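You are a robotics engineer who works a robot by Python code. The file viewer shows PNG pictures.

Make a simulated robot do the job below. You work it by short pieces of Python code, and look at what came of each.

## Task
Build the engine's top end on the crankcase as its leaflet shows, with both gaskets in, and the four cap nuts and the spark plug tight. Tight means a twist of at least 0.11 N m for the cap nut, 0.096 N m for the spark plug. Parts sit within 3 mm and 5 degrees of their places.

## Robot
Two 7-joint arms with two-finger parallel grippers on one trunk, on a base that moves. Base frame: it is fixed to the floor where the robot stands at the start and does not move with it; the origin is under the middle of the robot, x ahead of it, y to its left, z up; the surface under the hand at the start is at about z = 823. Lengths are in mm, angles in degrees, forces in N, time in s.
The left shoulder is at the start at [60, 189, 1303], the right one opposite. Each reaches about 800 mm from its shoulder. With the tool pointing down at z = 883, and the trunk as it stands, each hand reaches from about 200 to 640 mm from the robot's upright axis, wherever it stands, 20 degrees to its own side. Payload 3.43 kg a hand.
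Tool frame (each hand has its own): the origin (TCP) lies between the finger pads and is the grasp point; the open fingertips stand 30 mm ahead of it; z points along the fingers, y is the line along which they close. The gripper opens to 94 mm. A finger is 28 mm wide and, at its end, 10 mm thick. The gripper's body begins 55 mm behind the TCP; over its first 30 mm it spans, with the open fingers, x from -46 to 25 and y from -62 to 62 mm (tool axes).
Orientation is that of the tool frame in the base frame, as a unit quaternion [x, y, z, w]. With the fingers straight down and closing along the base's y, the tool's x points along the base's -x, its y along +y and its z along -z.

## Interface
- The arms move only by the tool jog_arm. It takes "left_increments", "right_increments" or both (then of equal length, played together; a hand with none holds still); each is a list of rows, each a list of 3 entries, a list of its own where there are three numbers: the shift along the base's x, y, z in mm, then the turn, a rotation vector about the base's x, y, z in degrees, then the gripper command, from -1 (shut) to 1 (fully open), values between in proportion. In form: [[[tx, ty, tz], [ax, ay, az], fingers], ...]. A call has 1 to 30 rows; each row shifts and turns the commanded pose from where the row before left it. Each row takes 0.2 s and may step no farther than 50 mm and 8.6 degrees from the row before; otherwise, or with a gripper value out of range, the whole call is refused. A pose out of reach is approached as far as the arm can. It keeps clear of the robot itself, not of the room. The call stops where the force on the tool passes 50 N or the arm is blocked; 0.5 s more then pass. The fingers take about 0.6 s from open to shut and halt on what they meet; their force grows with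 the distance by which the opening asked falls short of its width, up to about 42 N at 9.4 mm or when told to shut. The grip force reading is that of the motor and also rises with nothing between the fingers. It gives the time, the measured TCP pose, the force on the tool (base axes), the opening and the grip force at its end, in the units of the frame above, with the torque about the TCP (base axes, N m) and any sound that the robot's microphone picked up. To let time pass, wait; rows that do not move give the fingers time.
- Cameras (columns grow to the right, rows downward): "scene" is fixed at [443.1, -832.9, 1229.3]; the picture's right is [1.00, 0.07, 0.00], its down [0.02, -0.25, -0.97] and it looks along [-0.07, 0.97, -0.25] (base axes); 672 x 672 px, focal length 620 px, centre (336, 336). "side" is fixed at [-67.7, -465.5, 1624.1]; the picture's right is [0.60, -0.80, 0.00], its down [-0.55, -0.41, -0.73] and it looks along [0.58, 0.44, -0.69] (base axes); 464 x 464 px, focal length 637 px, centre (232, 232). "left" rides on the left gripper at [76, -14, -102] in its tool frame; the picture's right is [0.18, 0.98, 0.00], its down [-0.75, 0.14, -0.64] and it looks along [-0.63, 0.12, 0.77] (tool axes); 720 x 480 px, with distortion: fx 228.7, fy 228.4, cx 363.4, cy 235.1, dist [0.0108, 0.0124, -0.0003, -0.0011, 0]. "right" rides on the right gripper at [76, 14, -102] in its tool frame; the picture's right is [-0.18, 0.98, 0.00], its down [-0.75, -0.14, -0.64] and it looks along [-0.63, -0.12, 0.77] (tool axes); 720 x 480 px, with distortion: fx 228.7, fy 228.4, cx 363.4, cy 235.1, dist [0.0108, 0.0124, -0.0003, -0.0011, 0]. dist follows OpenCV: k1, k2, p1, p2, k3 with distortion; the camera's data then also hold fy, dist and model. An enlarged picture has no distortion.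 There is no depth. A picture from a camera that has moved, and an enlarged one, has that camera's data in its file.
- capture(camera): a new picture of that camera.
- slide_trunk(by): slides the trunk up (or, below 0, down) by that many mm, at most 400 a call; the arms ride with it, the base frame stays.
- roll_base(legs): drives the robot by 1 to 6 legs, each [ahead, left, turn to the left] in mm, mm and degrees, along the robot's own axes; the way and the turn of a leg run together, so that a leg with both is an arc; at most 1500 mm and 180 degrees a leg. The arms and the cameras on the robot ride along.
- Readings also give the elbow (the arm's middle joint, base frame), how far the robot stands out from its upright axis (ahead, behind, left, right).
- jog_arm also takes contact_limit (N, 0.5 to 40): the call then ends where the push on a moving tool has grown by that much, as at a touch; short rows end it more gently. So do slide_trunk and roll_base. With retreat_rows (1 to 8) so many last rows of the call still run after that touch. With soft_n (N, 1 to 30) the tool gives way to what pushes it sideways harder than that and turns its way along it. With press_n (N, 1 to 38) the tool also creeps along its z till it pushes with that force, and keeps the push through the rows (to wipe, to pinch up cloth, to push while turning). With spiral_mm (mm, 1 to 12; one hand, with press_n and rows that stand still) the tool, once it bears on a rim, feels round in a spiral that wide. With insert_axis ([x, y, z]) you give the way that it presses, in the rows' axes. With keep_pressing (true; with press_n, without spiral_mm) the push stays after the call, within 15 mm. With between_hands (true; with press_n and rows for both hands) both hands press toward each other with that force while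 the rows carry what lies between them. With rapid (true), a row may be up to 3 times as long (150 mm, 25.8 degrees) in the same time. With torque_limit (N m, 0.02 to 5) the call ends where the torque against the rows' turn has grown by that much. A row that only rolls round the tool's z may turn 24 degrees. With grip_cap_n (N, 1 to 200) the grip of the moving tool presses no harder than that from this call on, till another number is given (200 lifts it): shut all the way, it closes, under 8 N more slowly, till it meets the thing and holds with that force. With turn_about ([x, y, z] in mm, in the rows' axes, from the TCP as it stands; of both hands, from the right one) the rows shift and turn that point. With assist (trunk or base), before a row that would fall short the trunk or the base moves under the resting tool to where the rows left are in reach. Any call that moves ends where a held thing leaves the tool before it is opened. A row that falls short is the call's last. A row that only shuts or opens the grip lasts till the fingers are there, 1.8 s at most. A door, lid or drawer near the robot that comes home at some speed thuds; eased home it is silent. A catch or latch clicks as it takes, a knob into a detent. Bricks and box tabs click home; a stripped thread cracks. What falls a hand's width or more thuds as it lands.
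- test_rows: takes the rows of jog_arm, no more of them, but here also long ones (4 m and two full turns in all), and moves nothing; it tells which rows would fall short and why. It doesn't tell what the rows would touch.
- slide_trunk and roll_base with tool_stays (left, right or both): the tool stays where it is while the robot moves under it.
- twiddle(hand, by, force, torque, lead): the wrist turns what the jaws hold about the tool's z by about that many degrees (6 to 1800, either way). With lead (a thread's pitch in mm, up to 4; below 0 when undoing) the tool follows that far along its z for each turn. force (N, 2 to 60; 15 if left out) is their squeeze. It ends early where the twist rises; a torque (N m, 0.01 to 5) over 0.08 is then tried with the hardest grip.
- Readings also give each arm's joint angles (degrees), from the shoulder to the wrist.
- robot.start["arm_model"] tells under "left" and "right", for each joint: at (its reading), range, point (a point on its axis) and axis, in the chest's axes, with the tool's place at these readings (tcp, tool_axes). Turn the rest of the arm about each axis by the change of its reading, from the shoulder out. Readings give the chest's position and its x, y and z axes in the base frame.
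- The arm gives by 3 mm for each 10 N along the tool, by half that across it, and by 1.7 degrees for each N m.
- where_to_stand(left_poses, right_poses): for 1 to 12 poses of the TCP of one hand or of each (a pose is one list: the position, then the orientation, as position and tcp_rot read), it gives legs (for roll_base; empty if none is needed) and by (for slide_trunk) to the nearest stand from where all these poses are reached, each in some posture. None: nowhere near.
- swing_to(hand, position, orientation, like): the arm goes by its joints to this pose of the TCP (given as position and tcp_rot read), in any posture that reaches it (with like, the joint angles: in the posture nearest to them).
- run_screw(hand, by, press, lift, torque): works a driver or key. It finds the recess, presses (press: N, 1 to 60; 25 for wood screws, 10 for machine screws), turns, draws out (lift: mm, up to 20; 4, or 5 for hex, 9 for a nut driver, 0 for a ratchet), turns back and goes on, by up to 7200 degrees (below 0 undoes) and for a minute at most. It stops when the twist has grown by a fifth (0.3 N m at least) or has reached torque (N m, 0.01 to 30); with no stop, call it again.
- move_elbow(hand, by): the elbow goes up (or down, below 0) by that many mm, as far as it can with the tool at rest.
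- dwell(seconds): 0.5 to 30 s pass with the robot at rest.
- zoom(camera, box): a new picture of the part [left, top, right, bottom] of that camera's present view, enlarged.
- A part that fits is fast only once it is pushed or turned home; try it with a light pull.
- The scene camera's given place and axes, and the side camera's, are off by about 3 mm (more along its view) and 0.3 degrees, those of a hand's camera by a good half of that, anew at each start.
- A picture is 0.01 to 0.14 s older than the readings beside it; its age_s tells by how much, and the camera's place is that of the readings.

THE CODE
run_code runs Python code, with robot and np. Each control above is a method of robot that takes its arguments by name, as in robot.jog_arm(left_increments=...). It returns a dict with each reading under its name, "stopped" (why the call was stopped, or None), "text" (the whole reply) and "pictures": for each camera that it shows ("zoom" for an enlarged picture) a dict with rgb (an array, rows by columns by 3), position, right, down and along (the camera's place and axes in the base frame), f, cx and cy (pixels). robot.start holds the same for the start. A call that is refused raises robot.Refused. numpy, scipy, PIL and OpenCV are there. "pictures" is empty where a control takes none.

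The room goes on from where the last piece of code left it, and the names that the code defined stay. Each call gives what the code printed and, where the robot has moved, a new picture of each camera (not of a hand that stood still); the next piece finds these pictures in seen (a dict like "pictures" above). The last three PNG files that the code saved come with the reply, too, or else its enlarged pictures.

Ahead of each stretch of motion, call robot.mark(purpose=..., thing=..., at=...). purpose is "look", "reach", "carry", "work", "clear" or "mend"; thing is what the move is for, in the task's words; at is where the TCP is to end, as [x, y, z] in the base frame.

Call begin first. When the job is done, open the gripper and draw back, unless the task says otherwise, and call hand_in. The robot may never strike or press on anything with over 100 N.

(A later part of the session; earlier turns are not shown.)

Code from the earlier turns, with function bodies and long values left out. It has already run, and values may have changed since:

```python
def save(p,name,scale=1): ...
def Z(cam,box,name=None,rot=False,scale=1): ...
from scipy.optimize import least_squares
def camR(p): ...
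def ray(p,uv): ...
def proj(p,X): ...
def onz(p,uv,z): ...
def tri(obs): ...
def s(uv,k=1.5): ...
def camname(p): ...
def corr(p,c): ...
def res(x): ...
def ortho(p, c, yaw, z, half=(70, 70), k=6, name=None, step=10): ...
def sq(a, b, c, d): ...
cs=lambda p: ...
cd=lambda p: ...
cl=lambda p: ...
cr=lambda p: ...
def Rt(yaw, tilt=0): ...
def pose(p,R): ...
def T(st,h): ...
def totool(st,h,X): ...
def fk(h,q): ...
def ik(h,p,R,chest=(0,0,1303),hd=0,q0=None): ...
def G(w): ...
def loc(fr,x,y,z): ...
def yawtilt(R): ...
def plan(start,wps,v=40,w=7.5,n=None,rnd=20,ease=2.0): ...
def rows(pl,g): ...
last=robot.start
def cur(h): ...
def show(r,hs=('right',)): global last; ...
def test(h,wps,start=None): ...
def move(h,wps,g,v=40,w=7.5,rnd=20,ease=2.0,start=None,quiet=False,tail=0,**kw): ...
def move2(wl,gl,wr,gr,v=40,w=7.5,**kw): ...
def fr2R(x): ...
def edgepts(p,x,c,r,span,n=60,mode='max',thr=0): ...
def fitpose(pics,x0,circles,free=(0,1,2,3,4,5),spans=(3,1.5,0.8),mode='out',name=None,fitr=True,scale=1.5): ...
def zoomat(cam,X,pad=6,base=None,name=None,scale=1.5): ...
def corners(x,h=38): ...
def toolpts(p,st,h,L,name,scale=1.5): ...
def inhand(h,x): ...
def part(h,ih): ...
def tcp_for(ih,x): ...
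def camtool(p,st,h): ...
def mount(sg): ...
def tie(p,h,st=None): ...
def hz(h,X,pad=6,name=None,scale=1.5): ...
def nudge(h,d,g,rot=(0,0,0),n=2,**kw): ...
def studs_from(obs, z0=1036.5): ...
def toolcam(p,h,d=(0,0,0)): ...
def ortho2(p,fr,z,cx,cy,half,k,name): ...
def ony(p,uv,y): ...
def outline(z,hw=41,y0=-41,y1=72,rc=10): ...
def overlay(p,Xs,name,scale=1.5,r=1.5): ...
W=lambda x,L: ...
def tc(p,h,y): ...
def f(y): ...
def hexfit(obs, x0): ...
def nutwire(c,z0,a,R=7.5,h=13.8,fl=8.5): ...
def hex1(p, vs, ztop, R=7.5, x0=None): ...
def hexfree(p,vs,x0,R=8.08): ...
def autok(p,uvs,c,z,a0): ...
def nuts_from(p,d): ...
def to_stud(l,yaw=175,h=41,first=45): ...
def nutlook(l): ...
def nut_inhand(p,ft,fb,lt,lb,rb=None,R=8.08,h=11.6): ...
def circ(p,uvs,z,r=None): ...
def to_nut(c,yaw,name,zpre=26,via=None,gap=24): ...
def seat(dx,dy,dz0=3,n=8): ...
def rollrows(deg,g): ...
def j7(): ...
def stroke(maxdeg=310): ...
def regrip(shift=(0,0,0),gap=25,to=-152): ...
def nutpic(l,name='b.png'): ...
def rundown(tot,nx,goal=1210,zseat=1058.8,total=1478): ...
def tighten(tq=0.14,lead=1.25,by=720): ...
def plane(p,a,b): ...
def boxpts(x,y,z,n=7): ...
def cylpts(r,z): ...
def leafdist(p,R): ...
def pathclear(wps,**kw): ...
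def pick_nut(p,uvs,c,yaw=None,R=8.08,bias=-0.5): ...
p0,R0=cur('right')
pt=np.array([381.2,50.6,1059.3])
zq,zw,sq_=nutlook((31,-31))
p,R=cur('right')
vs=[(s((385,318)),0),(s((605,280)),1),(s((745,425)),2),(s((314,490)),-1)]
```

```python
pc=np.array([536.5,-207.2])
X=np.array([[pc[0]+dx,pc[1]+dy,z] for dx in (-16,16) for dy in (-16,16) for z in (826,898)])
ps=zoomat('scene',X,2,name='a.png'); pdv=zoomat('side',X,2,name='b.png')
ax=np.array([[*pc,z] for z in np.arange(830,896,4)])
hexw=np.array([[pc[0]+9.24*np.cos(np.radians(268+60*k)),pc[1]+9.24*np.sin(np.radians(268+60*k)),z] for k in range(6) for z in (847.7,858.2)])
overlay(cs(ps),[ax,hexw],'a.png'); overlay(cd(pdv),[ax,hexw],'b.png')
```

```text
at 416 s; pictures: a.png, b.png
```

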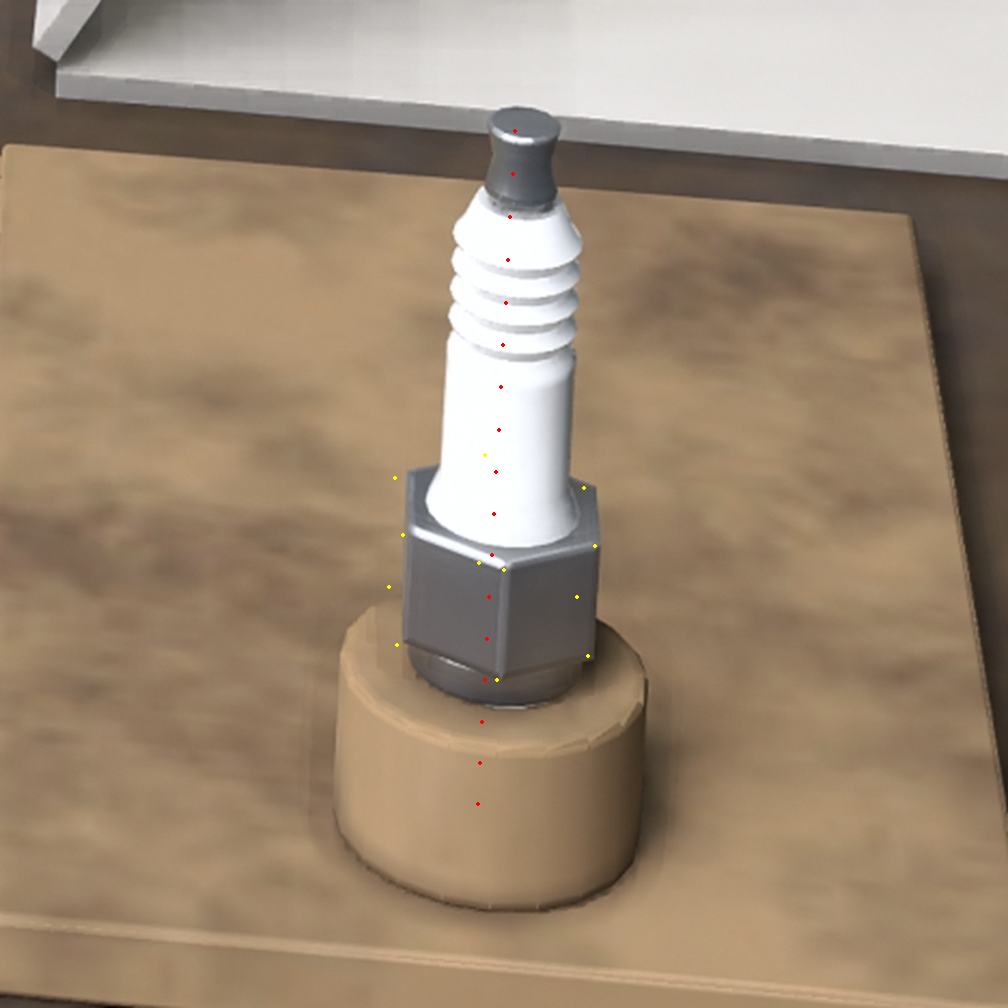

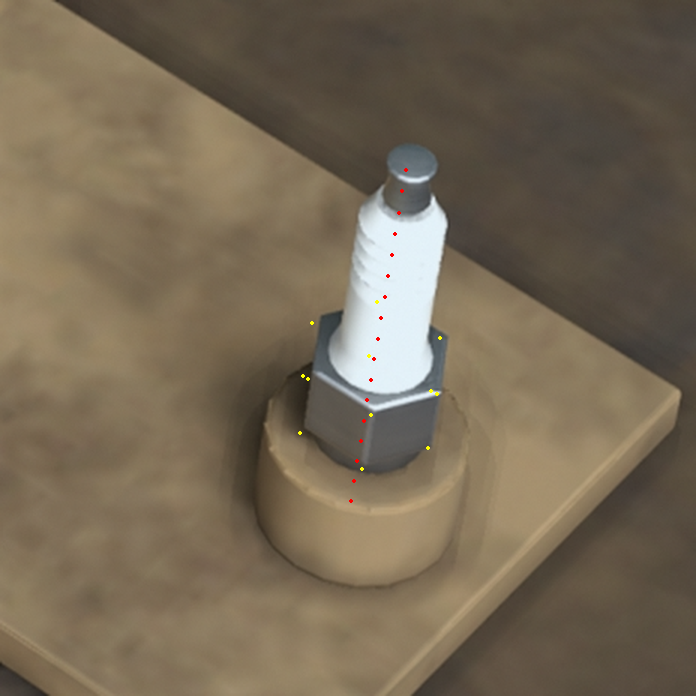

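```python
p0,R0=cur('right'); y0=yawtilt(R0)[0]
pc=np.array([537.2,-207.3]); yp=116
pn=np.r_[pc,878.5]
wps=[(np.r_[p0[:2],1092.],R0),(np.array([430,-45,1088.]),Rt(y0+(yp-y0)*.3)),(np.r_[pc+[-6,6],965.],Rt(y0+(yp-y0)*.92)),(np.r_[pc,935.],Rt(yp)),(np.r_[pc,896.],Rt(yp))]
print(pathclear(wps,v=36,w=8,rnd=10))
rr=rows(plan(cur('right'),wps,v=36,w=8,rnd=10),G(30))
print(len(rr)); print(robot.test_rows(right_increments=rr)['text'][:400])
```

```text
[201. 209. 193. 175. 156. 131. 108.  91.  85.  89.  91.  90.  89.  89.]
14
every row is in reach
at 416 s; pictures: scene, side
```

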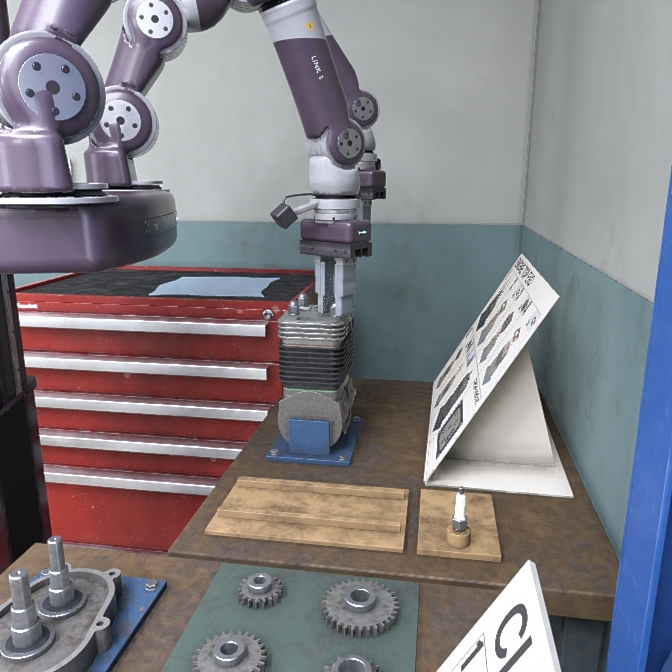

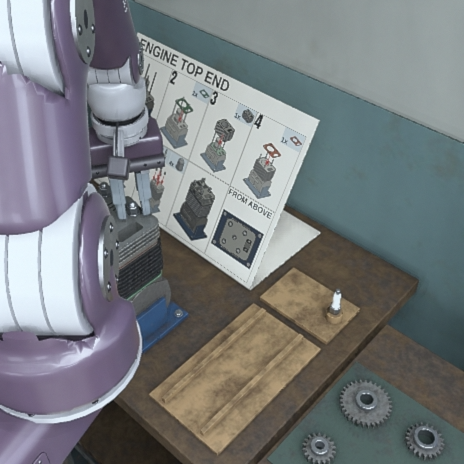

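```python
wps=[(np.r_[p0[:2],1094.],R0),(np.array([435,-50,1088.]),Rt(y0+(yp-y0)*.3)),(np.r_[pc+[-5,5],985.],Rt(y0+(yp-y0)*.9)),(np.r_[pc,950.],Rt(yp)),(np.r_[pc,896.],Rt(yp))]
robot.mark(purpose='reach',thing='spark plug',at=[float(v) for v in pn])
r=move('right',wps,G(30),v=32,w=8,rnd=9,ease=2.5)
p,R=cur('right')
zq=hz('right',[np.r_[pc,840],np.r_[pc,880]],pad=22,name='a.png')
ps=zoomat('scene',[np.r_[pc,826]+[-30,0,0],np.r_[pc,900]+[30,0,0]],2,name='b.png')
```

```text
t 420.3 stopped: None
right [ 535.5 -206.8  895.6] yaw 115.99 tilt [-0.085 -0.352  0.   ] F [-0.2, -0.5, 0.0] Tq [-0.01, 0.02, -0.03] gap 29.7 grip 0.0 q [15.3, 63.7, 29.4, 61.8, 0.8, 25.3, -121.8]
at 420 s; pictures: scene, right, side, a.png, b.png
```

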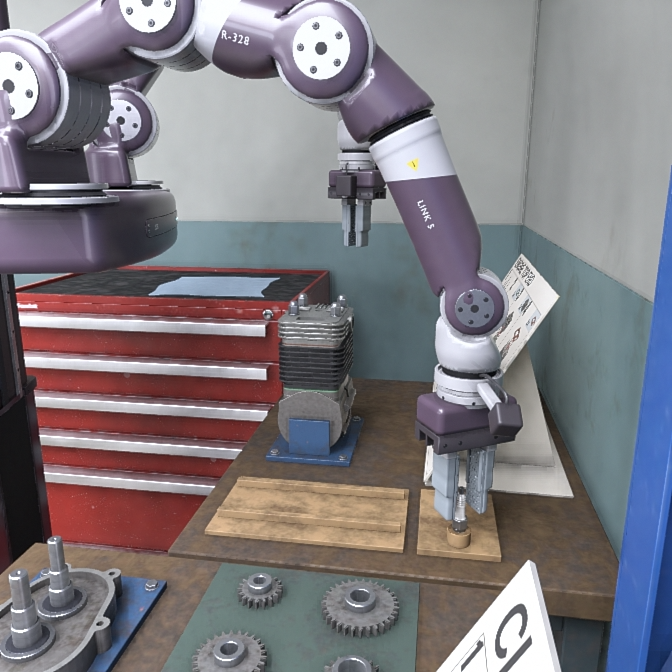

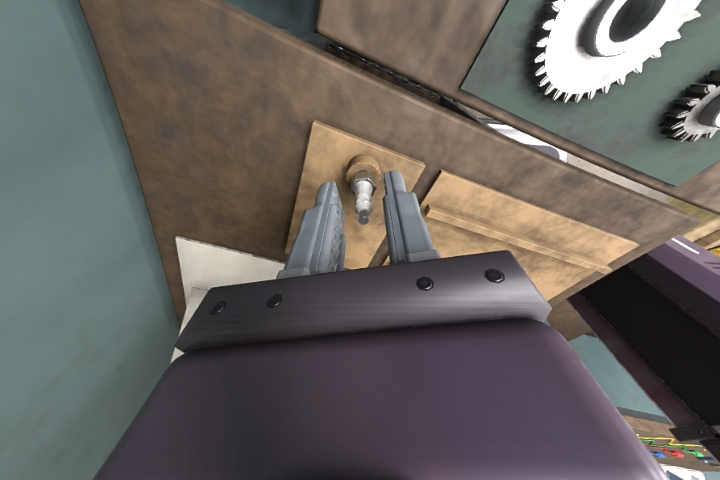

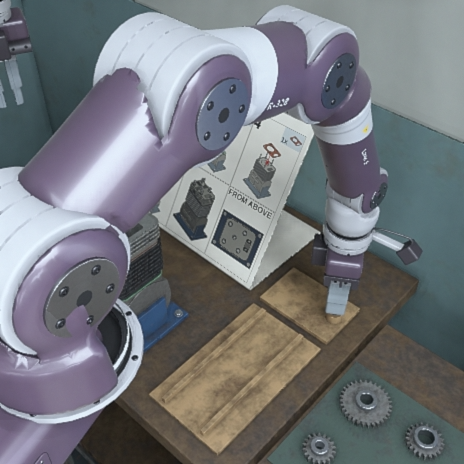

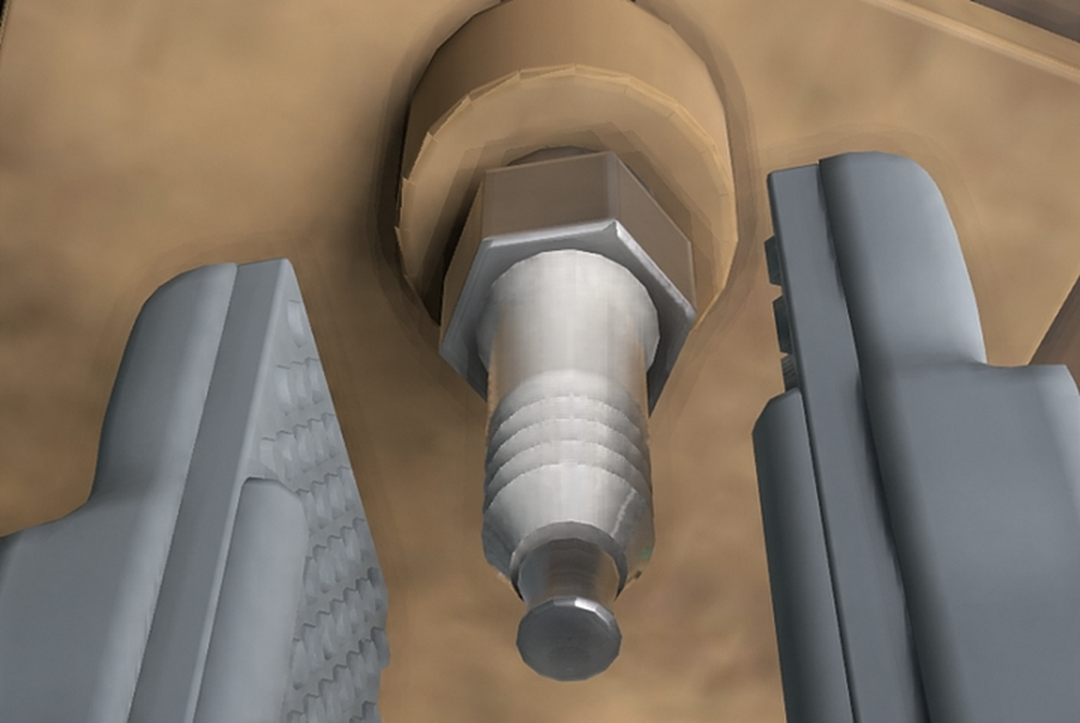

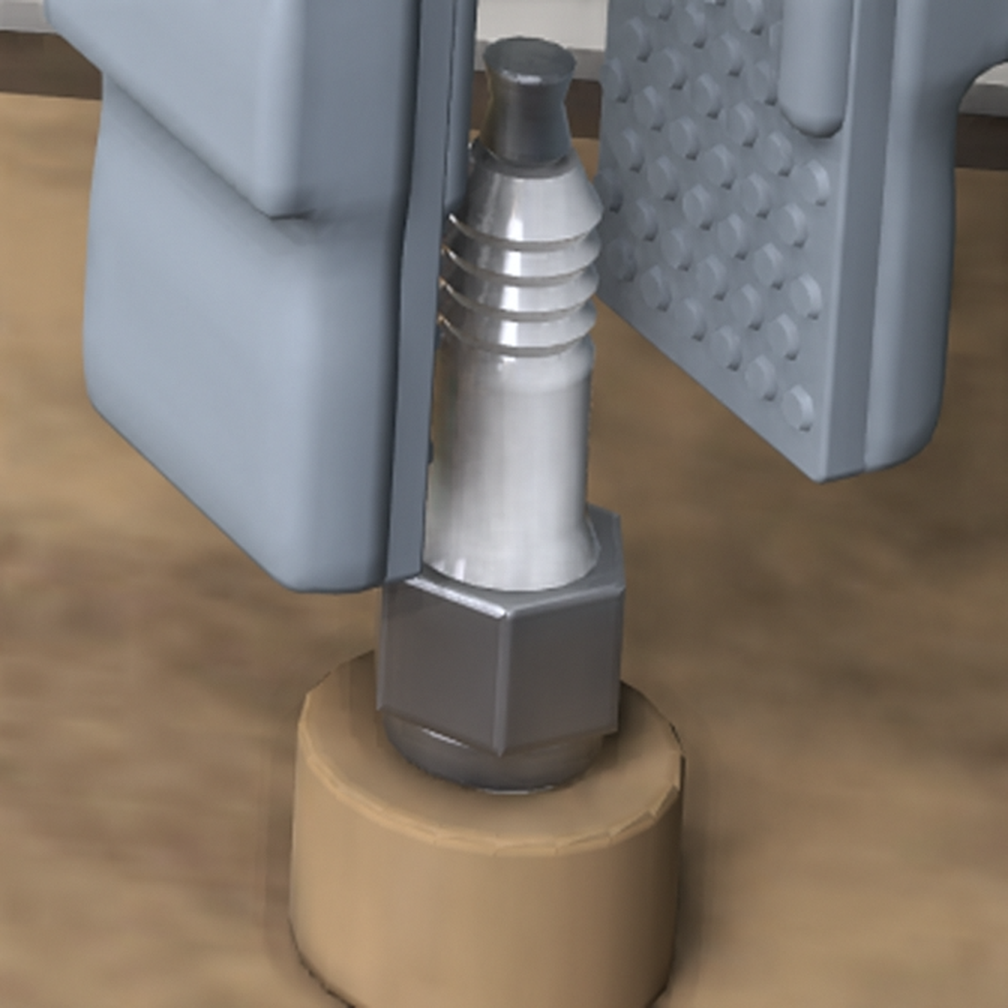

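```python
p,R=cur('right')
vs=[(s((441,353)),1),(s((484,238)),0),(s((615,220)),-1),(s((698,318)),-2)]
x=hexfree(zq,vs,[537,-207,857,326],R=9.24); print('free rel',R.inv().apply(x[:3]-p))
for zt in (855.5,856.5,857.5,858.5):
    y=hex1(zq,vs,zt,R=9.24,x0=[537,-207,326]); print(zt,R.inv().apply(np.r_[y[:2],zt]-p), 'top',R.inv().apply(onz(zq,s((569,640)),zt+36.3)-p))
c_=cs(ps)
g=last['right_finger_gap']/2
def f(y):
    o=[]
    for uv,l in [((821,481),(14,-g,30)),((598,296),(-14,-g,30)),((422,575),(14,g,30))]:
        o.append(proj(c_,y+R.apply(l))[0]-s(uv))
    return np.concatenate(o)
print(R.apply([14,-g,30]),R.apply([14,g,30]))
for yy in (-209,-207.3,-205.5):
    sol=least_squares(lambda a:f(np.array([a[0],yy,a[1]])),[537,897]); print(yy,sol.x,np.abs(sol.fun).max())
    def f2(a):
        return np.concatenate([proj(c_,[a[0]+9.24*np.cos(np.radians(a[2]+60*k)),yy+9.24*np.sin(np.radians(a[2]+60*k)),a[1]-dz])[0]-s(uv) for uv,k,dz in [((506,612),0,0),((626,588),1,0),((621,513),2,0),((500,753),0,10.5),((617,731),1,10.5),((377,709),-1,10.5)]])
    s2=least_squares(f2,[537,858,266]); print('  plug',s2.x,np.abs(s2.fun).max())
```

```text
hexfree [ 534.921 -206.692  855.483  324.186] res px 1.5034346909536112
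free rel [-0.104  0.414 40.119]
hex [ 534.921 -206.694  324.132] res 0.17001738295746005
855.5 [-0.102  0.415 40.102] top [-0.214  0.456  3.802]
hex [ 535.059 -207.201  324.132] res 0.18144680343098285
856.5 [ 0.408  0.514 39.099] top [0.512 0.591 2.798]
hex [ 535.197 -207.708  324.132] res 0.2252171568423229
857.5 [ 0.918  0.614 38.096] top [1.238 0.726 1.794]
hex [ 535.335 -208.215  324.132] res 0.27247532682244824
858.5 [ 1.427  0.713 37.093] top [1.963 0.861 0.789]
[ 19.362  -5.93  -30.108] [ -7.334 -18.945 -30.063]
-209 [537.345 898.096] 10.655716316177461
  plug [536.964 859.624 264.765] 2.5175395395942246
-207.3 [537.623 897.114] 10.983542770874521
  plug [537.232 858.601 264.748] 2.6492607057372766
-205.5 [537.918 896.075] 11.328659431874541
  plug [537.517 857.519 264.73 ] 2.788008358159175
at 420 s; pictures: none, as the robot has not moved
```

```python
d=R.apply([0.2,0.45,0]); d[2]=-17.0
rr=[[list(map(float,d*k)),[0,0,float(-1.7*k)],G(26)] for k in (0.3,0.4,0.3)]+[[[0,0,0],[0,0,0],G(26)],[[0,0,0],[0,0,0],-1]]
r=robot.jog_arm(right_increments=rr,grip_cap_n=18); show(r)
zq=hz('right',[np.r_[pc,840],np.r_[pc,880]],pad=22,name='a.png')
ps=zoomat('scene',[np.r_[pc,826]+[-30,0,0],np.r_[pc,900]+[30,0,0]],2,name='b.png')
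```

```text
t 422.3 stopped: None
right [ 534.8 -207.3  879.4] yaw 114.50 tilt [-0.062 -0.096  0.   ] F [0.3, -1.0, 0.0] Tq [-0.01, 0.05, -0.02] gap 17.5 grip 16.7 q [15.1, 67.1, 28.9, 59.5, 0.3, 24.6, -119.7]
at 422 s; pictures: scene, right, side, a.png, b.png
```

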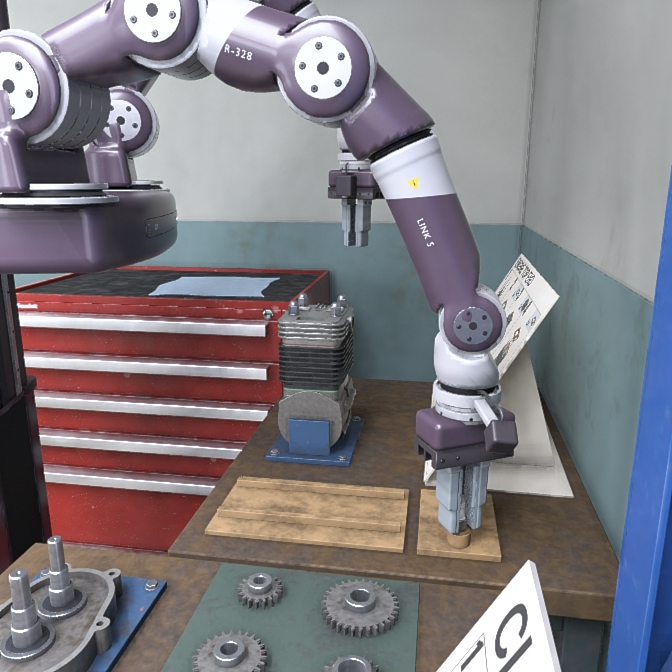

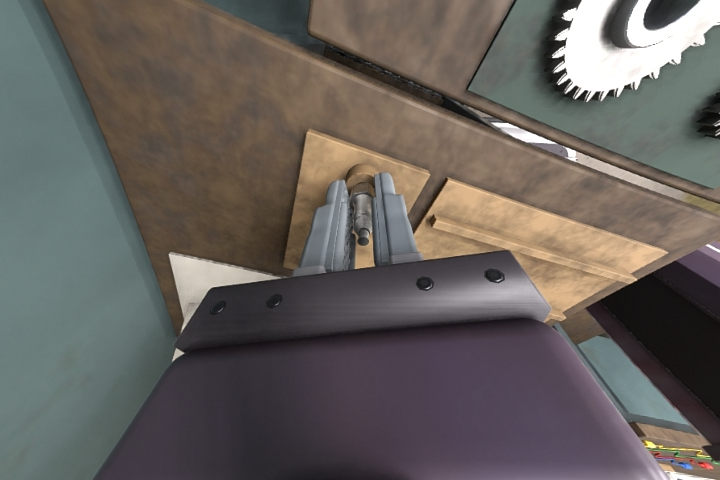

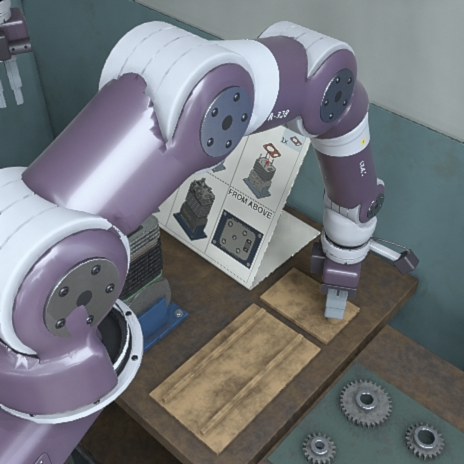

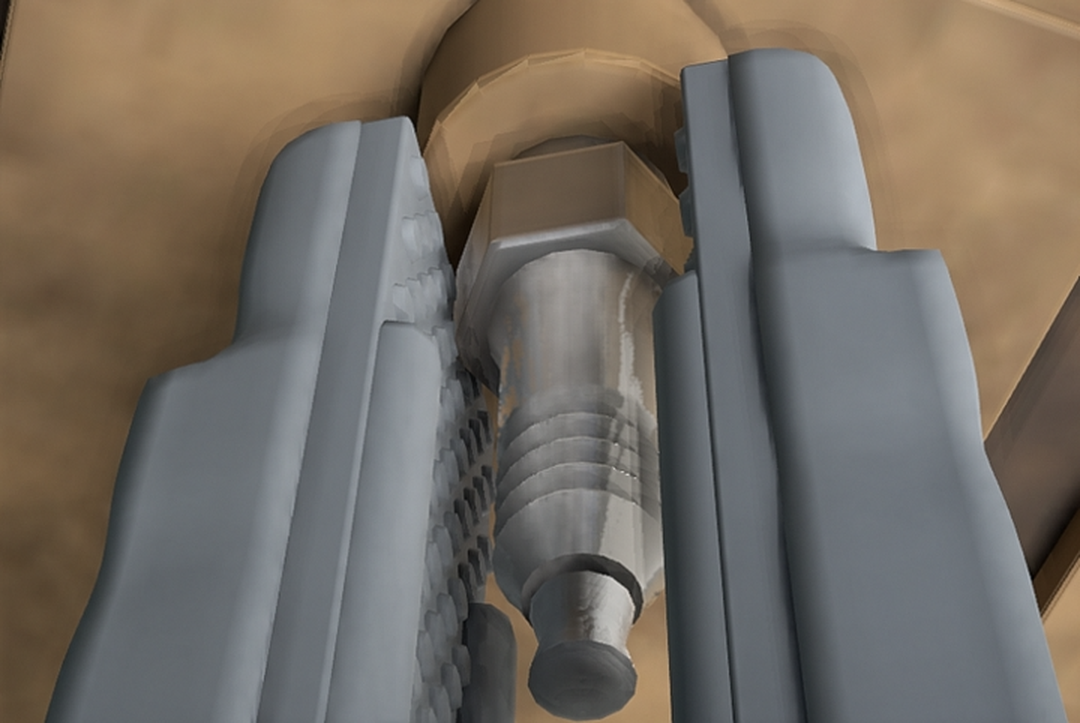

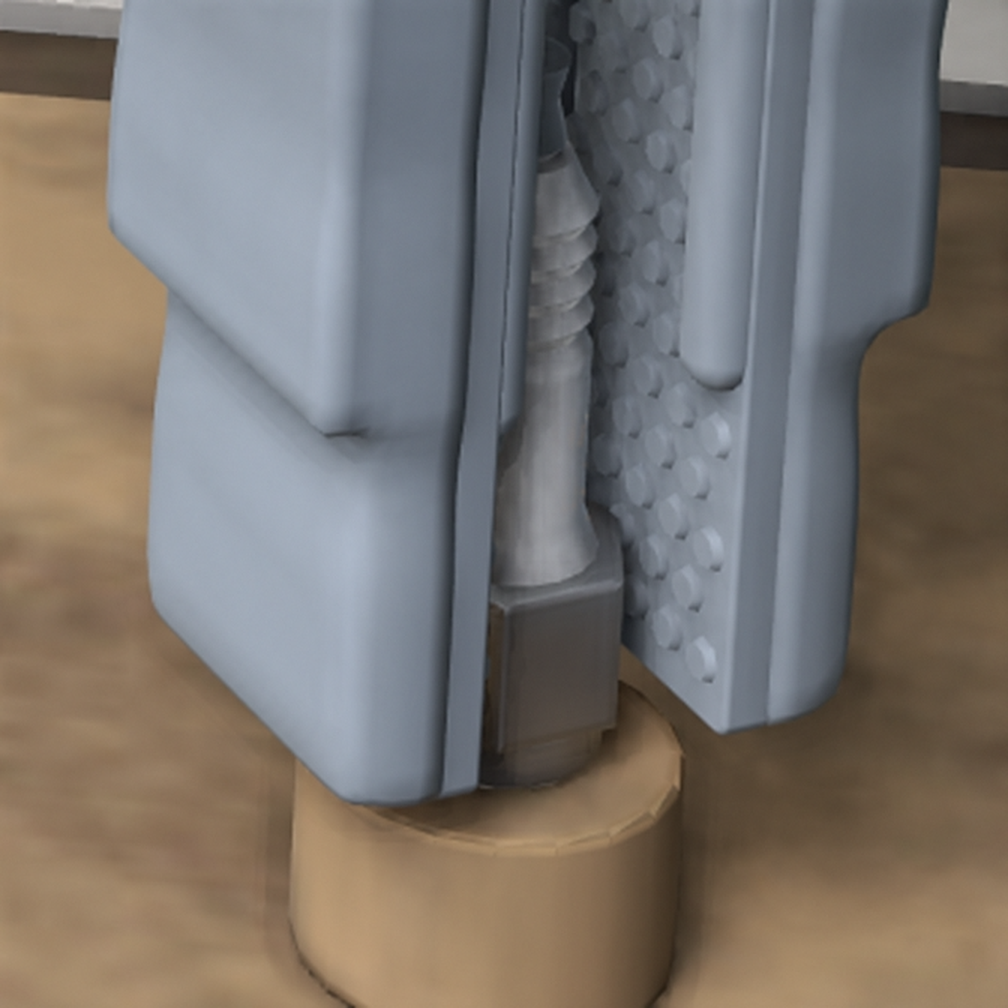

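```python
p0,R0=cur('right'); y0=yawtilt(R0)[0]; zpick=p0[2]
hc=np.array([353.0,84.5]); pt=np.r_[hc,1088.]
yaw=175
r=nudge('right',[0,0,24],-1,n=3,contact_limit=8) if False else None
wps=[(p0+[0,0,60],R0),(np.array([490,-150,1040.]),Rt(y0+(yaw-y0)*.3)),(np.array([385,-20,1108.]),Rt(y0+(yaw-y0)*.75)),(pt+[0,-10,14],Rt(yaw)),(pt,Rt(yaw))]
print(pathclear(wps,v=32,w=8,rnd=9,ease=3))
pl=plan((p0,R0),wps,v=32,w=8,rnd=9,ease=3); print(np.round(p0+np.cumsum([a for a,b in pl],0),1))
print(robot.test_rows(right_increments=rows(pl,-1))['text'][:200])
```

```text
[ 90.  90.  91.  89.  91.  94. 101. 107. 116. 134. 156. 180. 201. 217. 226. 236. 242. 240. 239.]
[[ 534.8 -207.3  884.4]
 [ 534.8 -207.3  899.5]
 [ 534.7 -207.2  924.5]
 [ 529.2 -200.2  951.7]
 [ 518.4 -186.4  976.2]
 [ 507.6 -172.5 1000.6]
 [ 496.7 -158.5 1024.9]
 [ 483.2 -141.6 1044.2]
 [ 465.8 -120.  1055.7]
 [ 448.2  -98.3 1067.1]
 [ 430.7  -76.6 1078.4]
 [ 413.2  -54.9 1089.7]
 [ 395.7  -33.2 1101.1]
 [ 381.3   -8.8 1107.1]
 [ 371.6   19.6 1105.5]
 [ 362.    48.1 1103.7]
 [ 354.7   70.9 1100.4]
 [ 353.1   81.5 1091.8]
 [ 353.    84.5 1088. ]]
every row is in reach
at 422 s; pictures: scene, side
```

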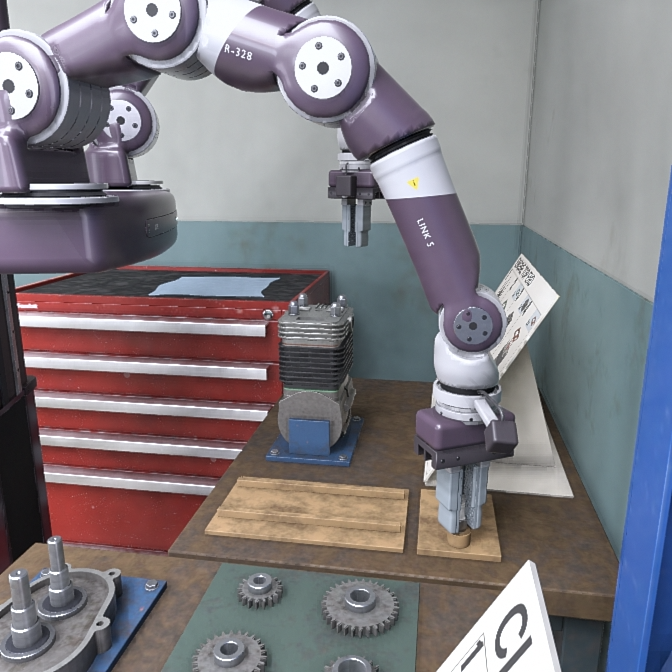

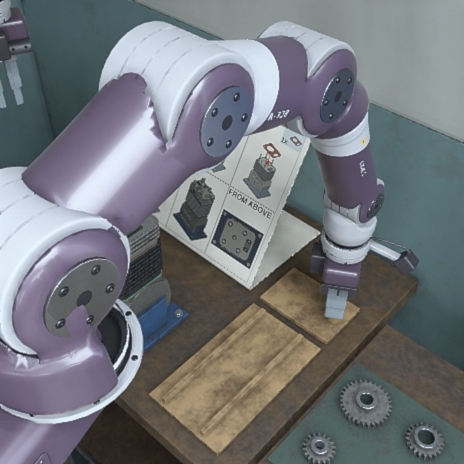

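```python
robot.mark(purpose='carry',thing='spark plug',at=[353.0,84.5,1088.0])
lift=[[[0,0,float(z)],[0,0,0],-1] for z in (3,6,10,14)]
p1=p0+[0,0,33]
wps=[(p0+[0,0,62],R0),(np.array([485,-150,1045.]),Rt(y0+(yaw-y0)*.3)),(np.array([368,-15,1112.]),Rt(y0+(yaw-y0)*.8)),(pt+[0,-12,18],Rt(yaw)),(pt,Rt(yaw))]
pl=plan((p1,R0),wps,v=32,w=8,rnd=9,ease=2.2)
# keep the speed up between the lift and the carry
pl[0]=(pl[0][0]+pl[1][0],pl[0][1]+pl[1][1]); del pl[1]
rr=lift+rows(pl,-1); print(len(rr),[round(float(np.linalg.norm(a[0])),1) for a in rr])
r=robot.jog_arm(right_increments=rr); show(r)
p,R=cur('right')
zq=hz('right',[np.r_[hc,1020],p+[0,0,-15]],pad=18,name='a.png')
ps=zoomat('scene',[np.r_[hc,1015]+[-26,0,0],np.r_[hc,1068]+[26,0,0]],1,name='b.png')
```

```text
20 [3.0, 6.0, 10.0, 14.0, 27.6, 30.3, 31.0, 31.0, 30.7, 30.1, 31.0, 31.0, 31.0, 31.0, 30.8, 29.3, 31.0, 30.5, 19.1, 7.0]
t 427.3 stopped: None
right [ 356.5   84.6 1086.5] yaw 174.84 tilt [ 0.219 -0.239 -0.   ] F [-0.3, 0.1, -0.2] Tq [-0.01, -0.02, 0.02] gap 17.5 grip 15.9 q [-33.6, 20.7, 34.7, 96.7, 0.6, 27.9, -131.6]
at 427 s; pictures: scene, right, side, a.png, b.png
```

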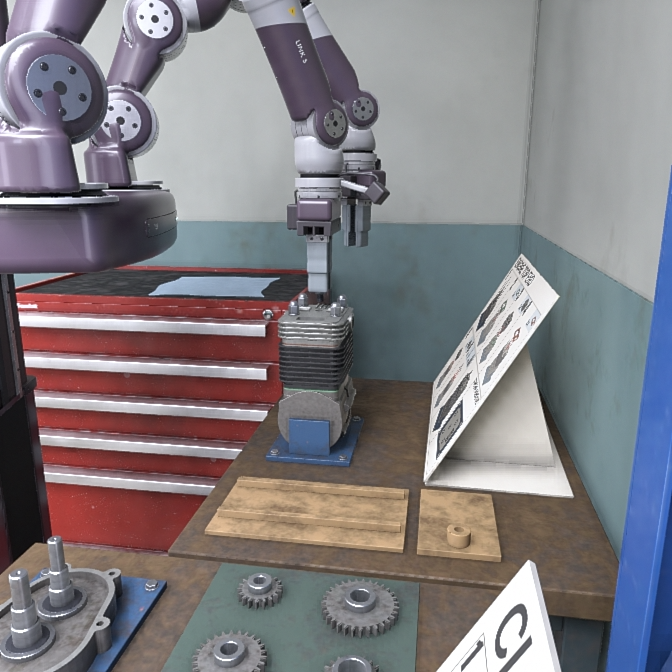

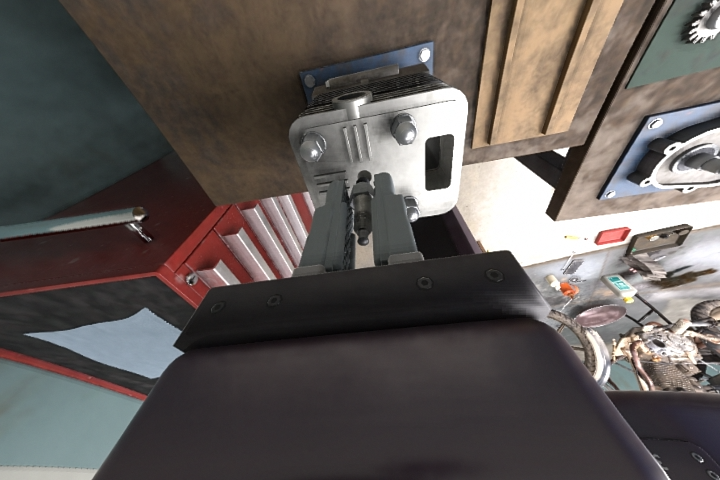

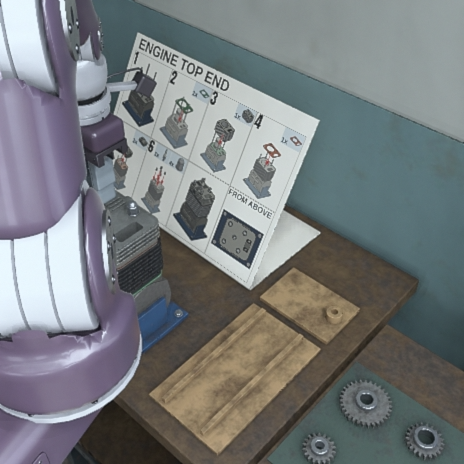

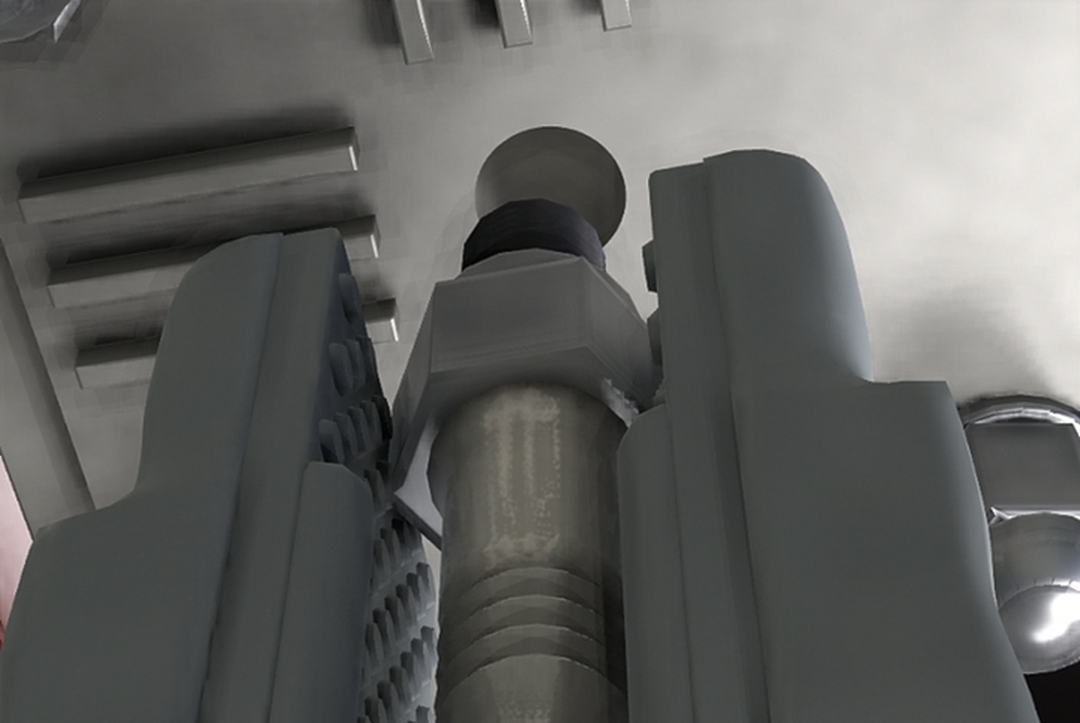

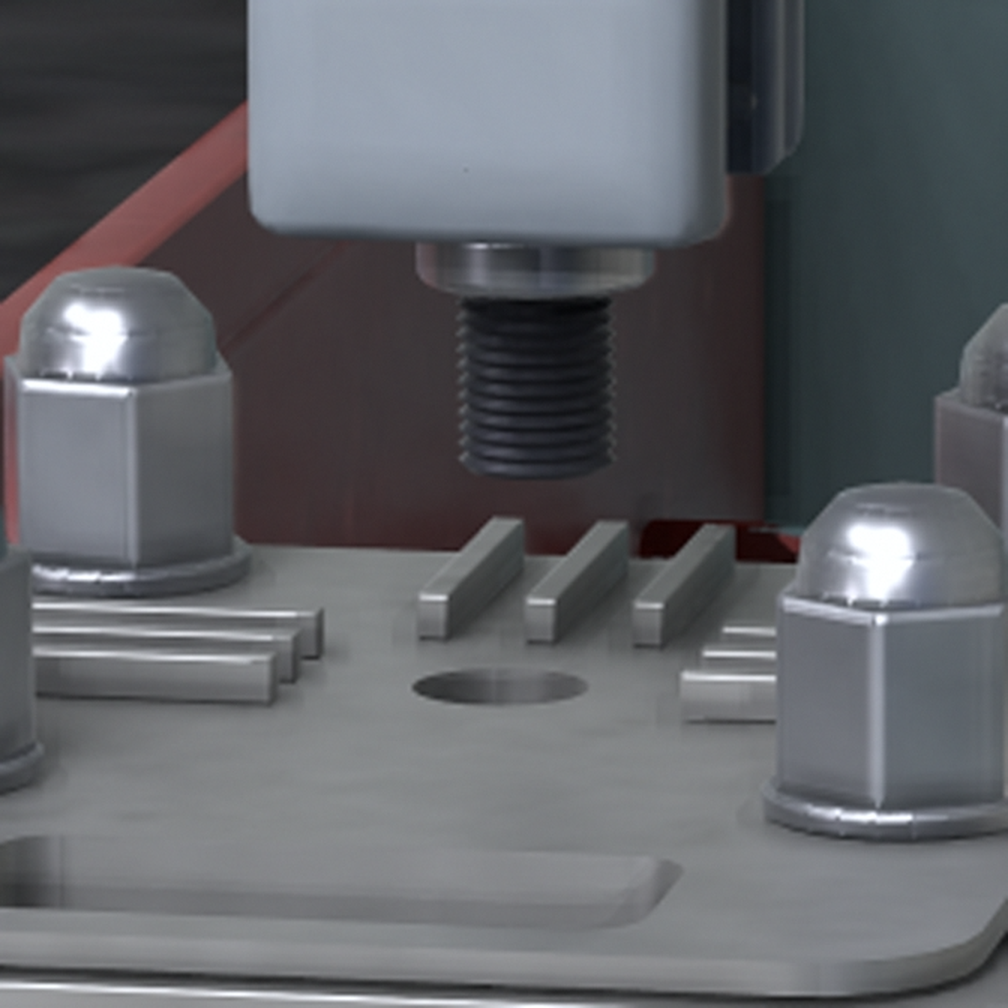

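```python
p,R=cur('right'); c_=cs(ps)
def circfit(pic,pts,z):
    Q=np.array([onz(pic,s(q),z)[:2] for q in pts])
    sol=least_squares(lambda a:np.linalg.norm(Q-a[:2],axis=1)-a[2],[*Q.mean(0),5]); return sol.x,np.abs(sol.fun).max()
def circfix(pic,pts,z,Rr,x0):
    Q=np.array([onz(pic,s(q),z)[:2] for q in pts])
    sol=least_squares(lambda a:np.linalg.norm(Q-a[:2],axis=1)-Rr,x0); return sol.x,np.abs(sol.fun).max()
yh=84.5
H=ony(c_,s((500,687)),yh); Tp=ony(c_,s((537,463)),yh); Sh=ony(c_,s((536,275)),yh)
print('scene hole',H,'tip',Tp,'shoulder',Sh,'dia',np.linalg.norm(ony(c_,s((460,400)),yh)-ony(c_,s((614,404)),yh)), 'hole dia',np.linalg.norm(ony(c_,s((412,685)),yh)-ony(c_,s((588,688)),yh)))
hole=[(476,190),(487,160),(510,137),(550,126),(590,136),(615,160),(626,195),(618,228),(606,245)]
tip=[(463,250),(480,220),(505,204),(540,199),(570,207),(595,232),(604,255)]
dz=Tp[2]-H[2]
for zh in (1021.5,1023,1024.5):
    a=circfit(zq,hole,zh); b=circfix(zq,tip,zh+dz+0.5,4.95,p[:2]); print(zh,'hole',a,'tip',b,'diff',a[0][:2]-b[0])
print(p)
```

```text
scene hole [ 354.051   84.5   1026.124] tip [ 356.475   84.5   1040.506] shoulder [ 356.485   84.5   1052.46 ] dia 9.676745816915531 hole dia 11.116977009601548
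1021.5 hole (array([353.159,  84.387,   5.629]), np.float64(0.05015427557086305)) tip (array([355.651,  84.984]), np.float64(0.057774403719474954)) diff [-2.492 -0.597]
1023 hole (array([353.863,  84.192,   5.579]), np.float64(0.04970114575400508)) tip (array([356.34 ,  84.785]), np.float64(0.06491832733231462)) diff [-2.477 -0.593]
1024.5 hole (array([354.567,  83.998,   5.528]), np.float64(0.04924801592655026)) tip (array([357.028,  84.586]), np.float64(0.07243097520738662)) diff [-2.462 -0.589]
[ 356.5   84.6 1086.5]
at 427 s; pictures: none, as the robot has not moved
```

```python
robot.mark(purpose='carry',thing='spark plug',at=[354.0,84.0,1068.0])
rr=[[[-1.5,-0.4,-4.5],[0,0,0],-1],[[-0.95,-0.2,-5],[0,0,0],-1],[[0,0,-2.5],[0,0,0],-1]]
r=robot.jog_arm(right_increments=rr); show(r)
p,R=cur('right')
zq=hz('right',[np.r_[hc,1020],np.r_[hc,1045]],pad=12,name='a.png')
ps=zoomat('scene',[np.r_[hc,1015]+[-20,0,0],np.r_[hc,1055]+[20,0,0]],1,name='b.png')
```

```text
t 428.2 stopped: None
right [ 352.7   84.4 1076.7] yaw 174.84 tilt [ 0.104 -0.234 -0.   ] F [-0.1, 0.0, 0.2] Tq [-0.01, 0.02, -0.02] gap 17.5 grip 15.8 q [-33.8, 21.9, 35.7, 96.4, 0.7, 26.1, -131.5]
at 428 s; pictures: scene, right, side, a.png, b.png
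```

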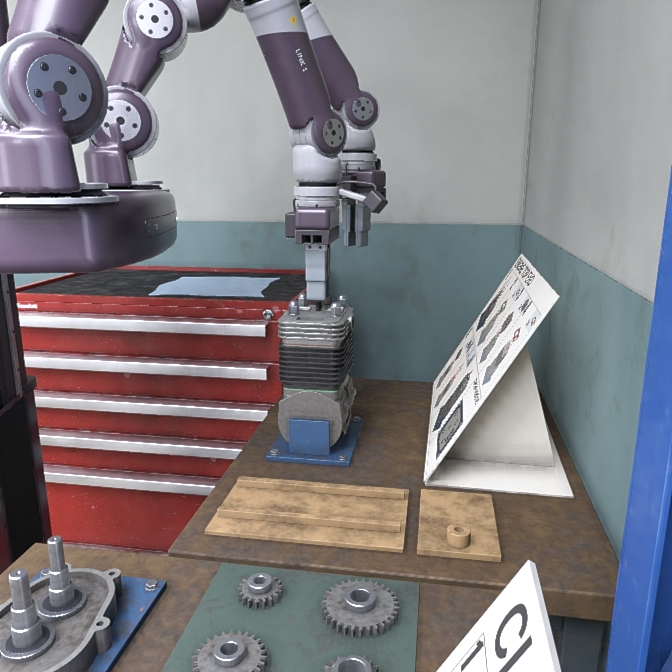

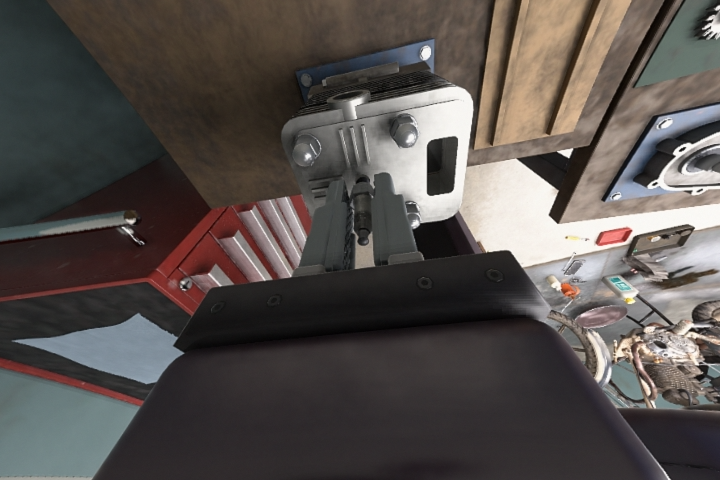

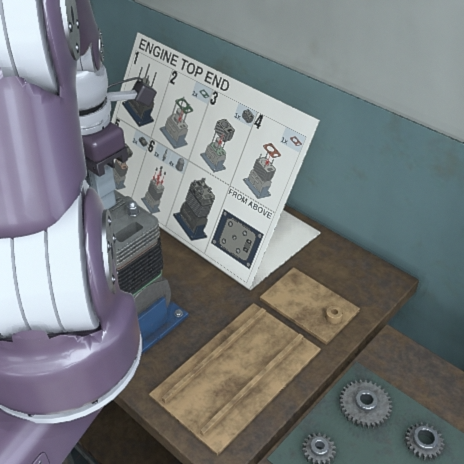

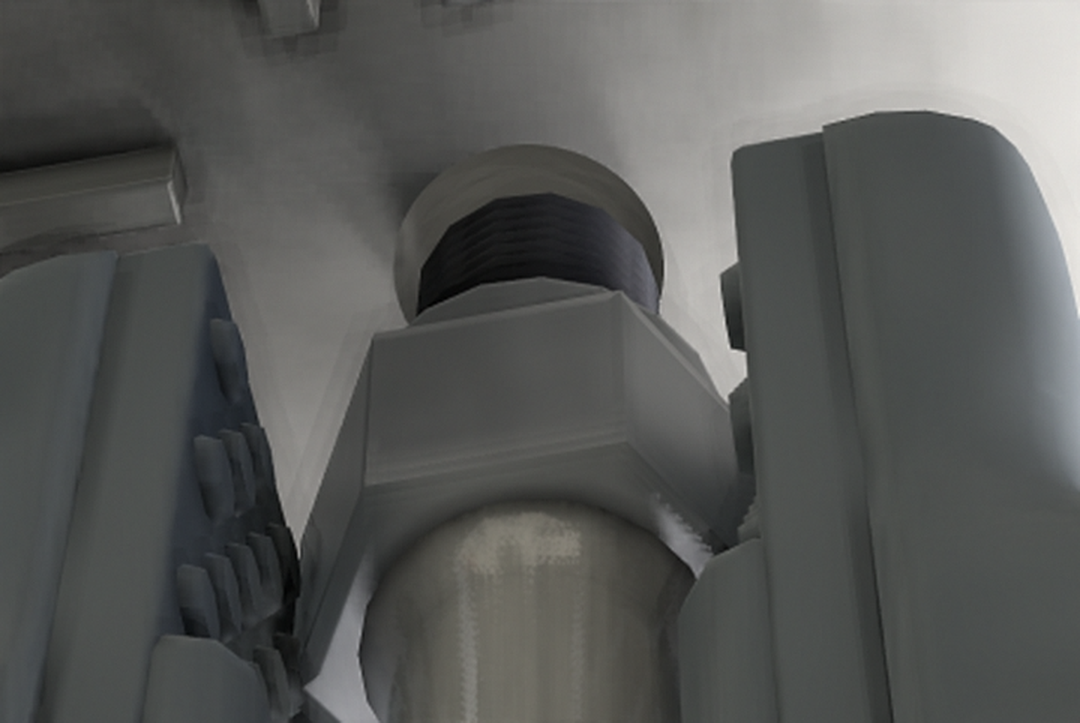

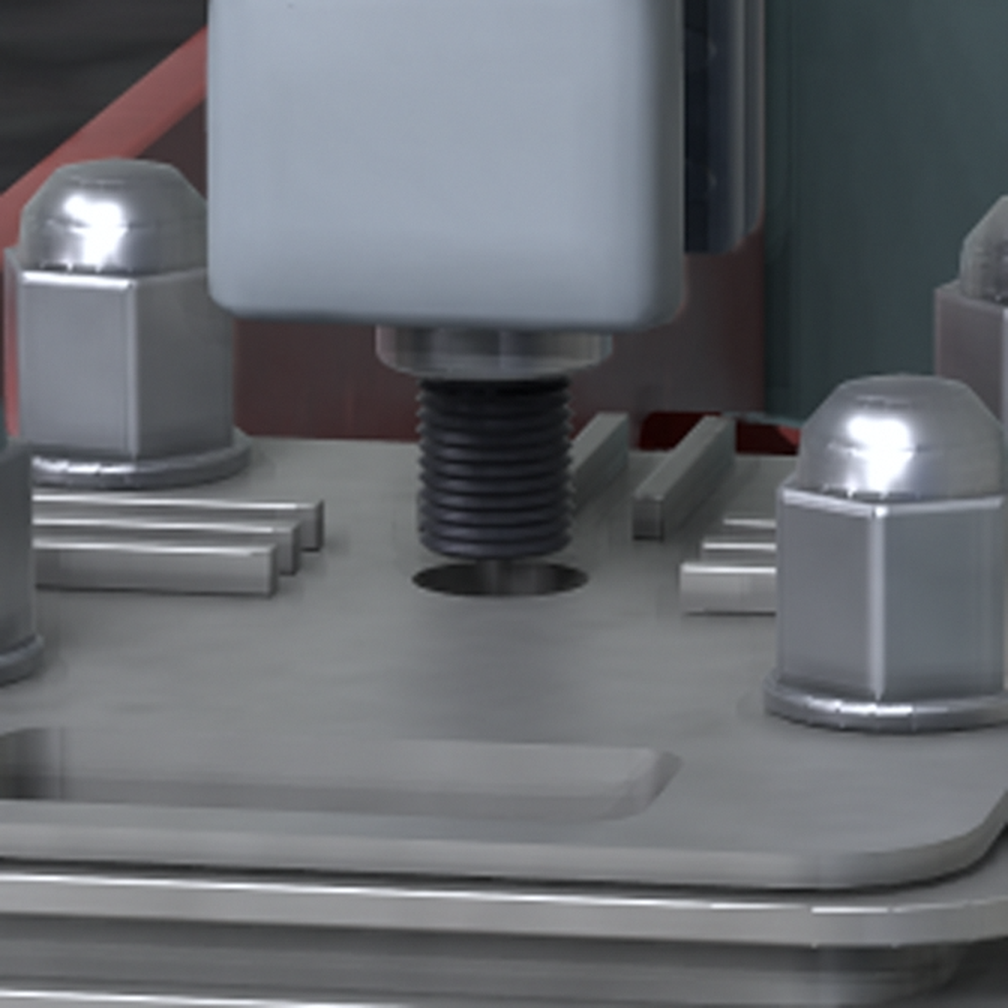

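```python
rr=[[[0.25,0.4,-1.0],[0,0,0],-1]]+[[[0,0,-1.3],[0,0,0],-1]]*9
r=robot.jog_arm(right_increments=rr,contact_limit=3); show(r)
zq=hz('right',[np.r_[hc,1020],np.r_[hc,1045]],pad=12,name='a.png')
ps=zoomat('scene',[np.r_[hc,1015]+[-20,0,0],np.r_[hc,1055]+[20,0,0]],1,name='b.png')
```

```text
t 430.6 stopped: stopped in row 10 (right hand): the force on the tool changed by as much as was asked; the commanded pose now lies on the row's line, as far along as the tool got
right [ 353.1   84.6 1066.6] yaw 174.84 tilt [ 0.104 -0.234 -0.   ] F [-0.3, -0.2, -0.1] Tq [-0.02, 0.02, 0.01] gap 17.5 grip 15.9 q [-33.9, 23.2, 36.2, 95.7, 0.6, 24.8, -131.4]
at 431 s; pictures: scene, right, side, a.png, b.png
```

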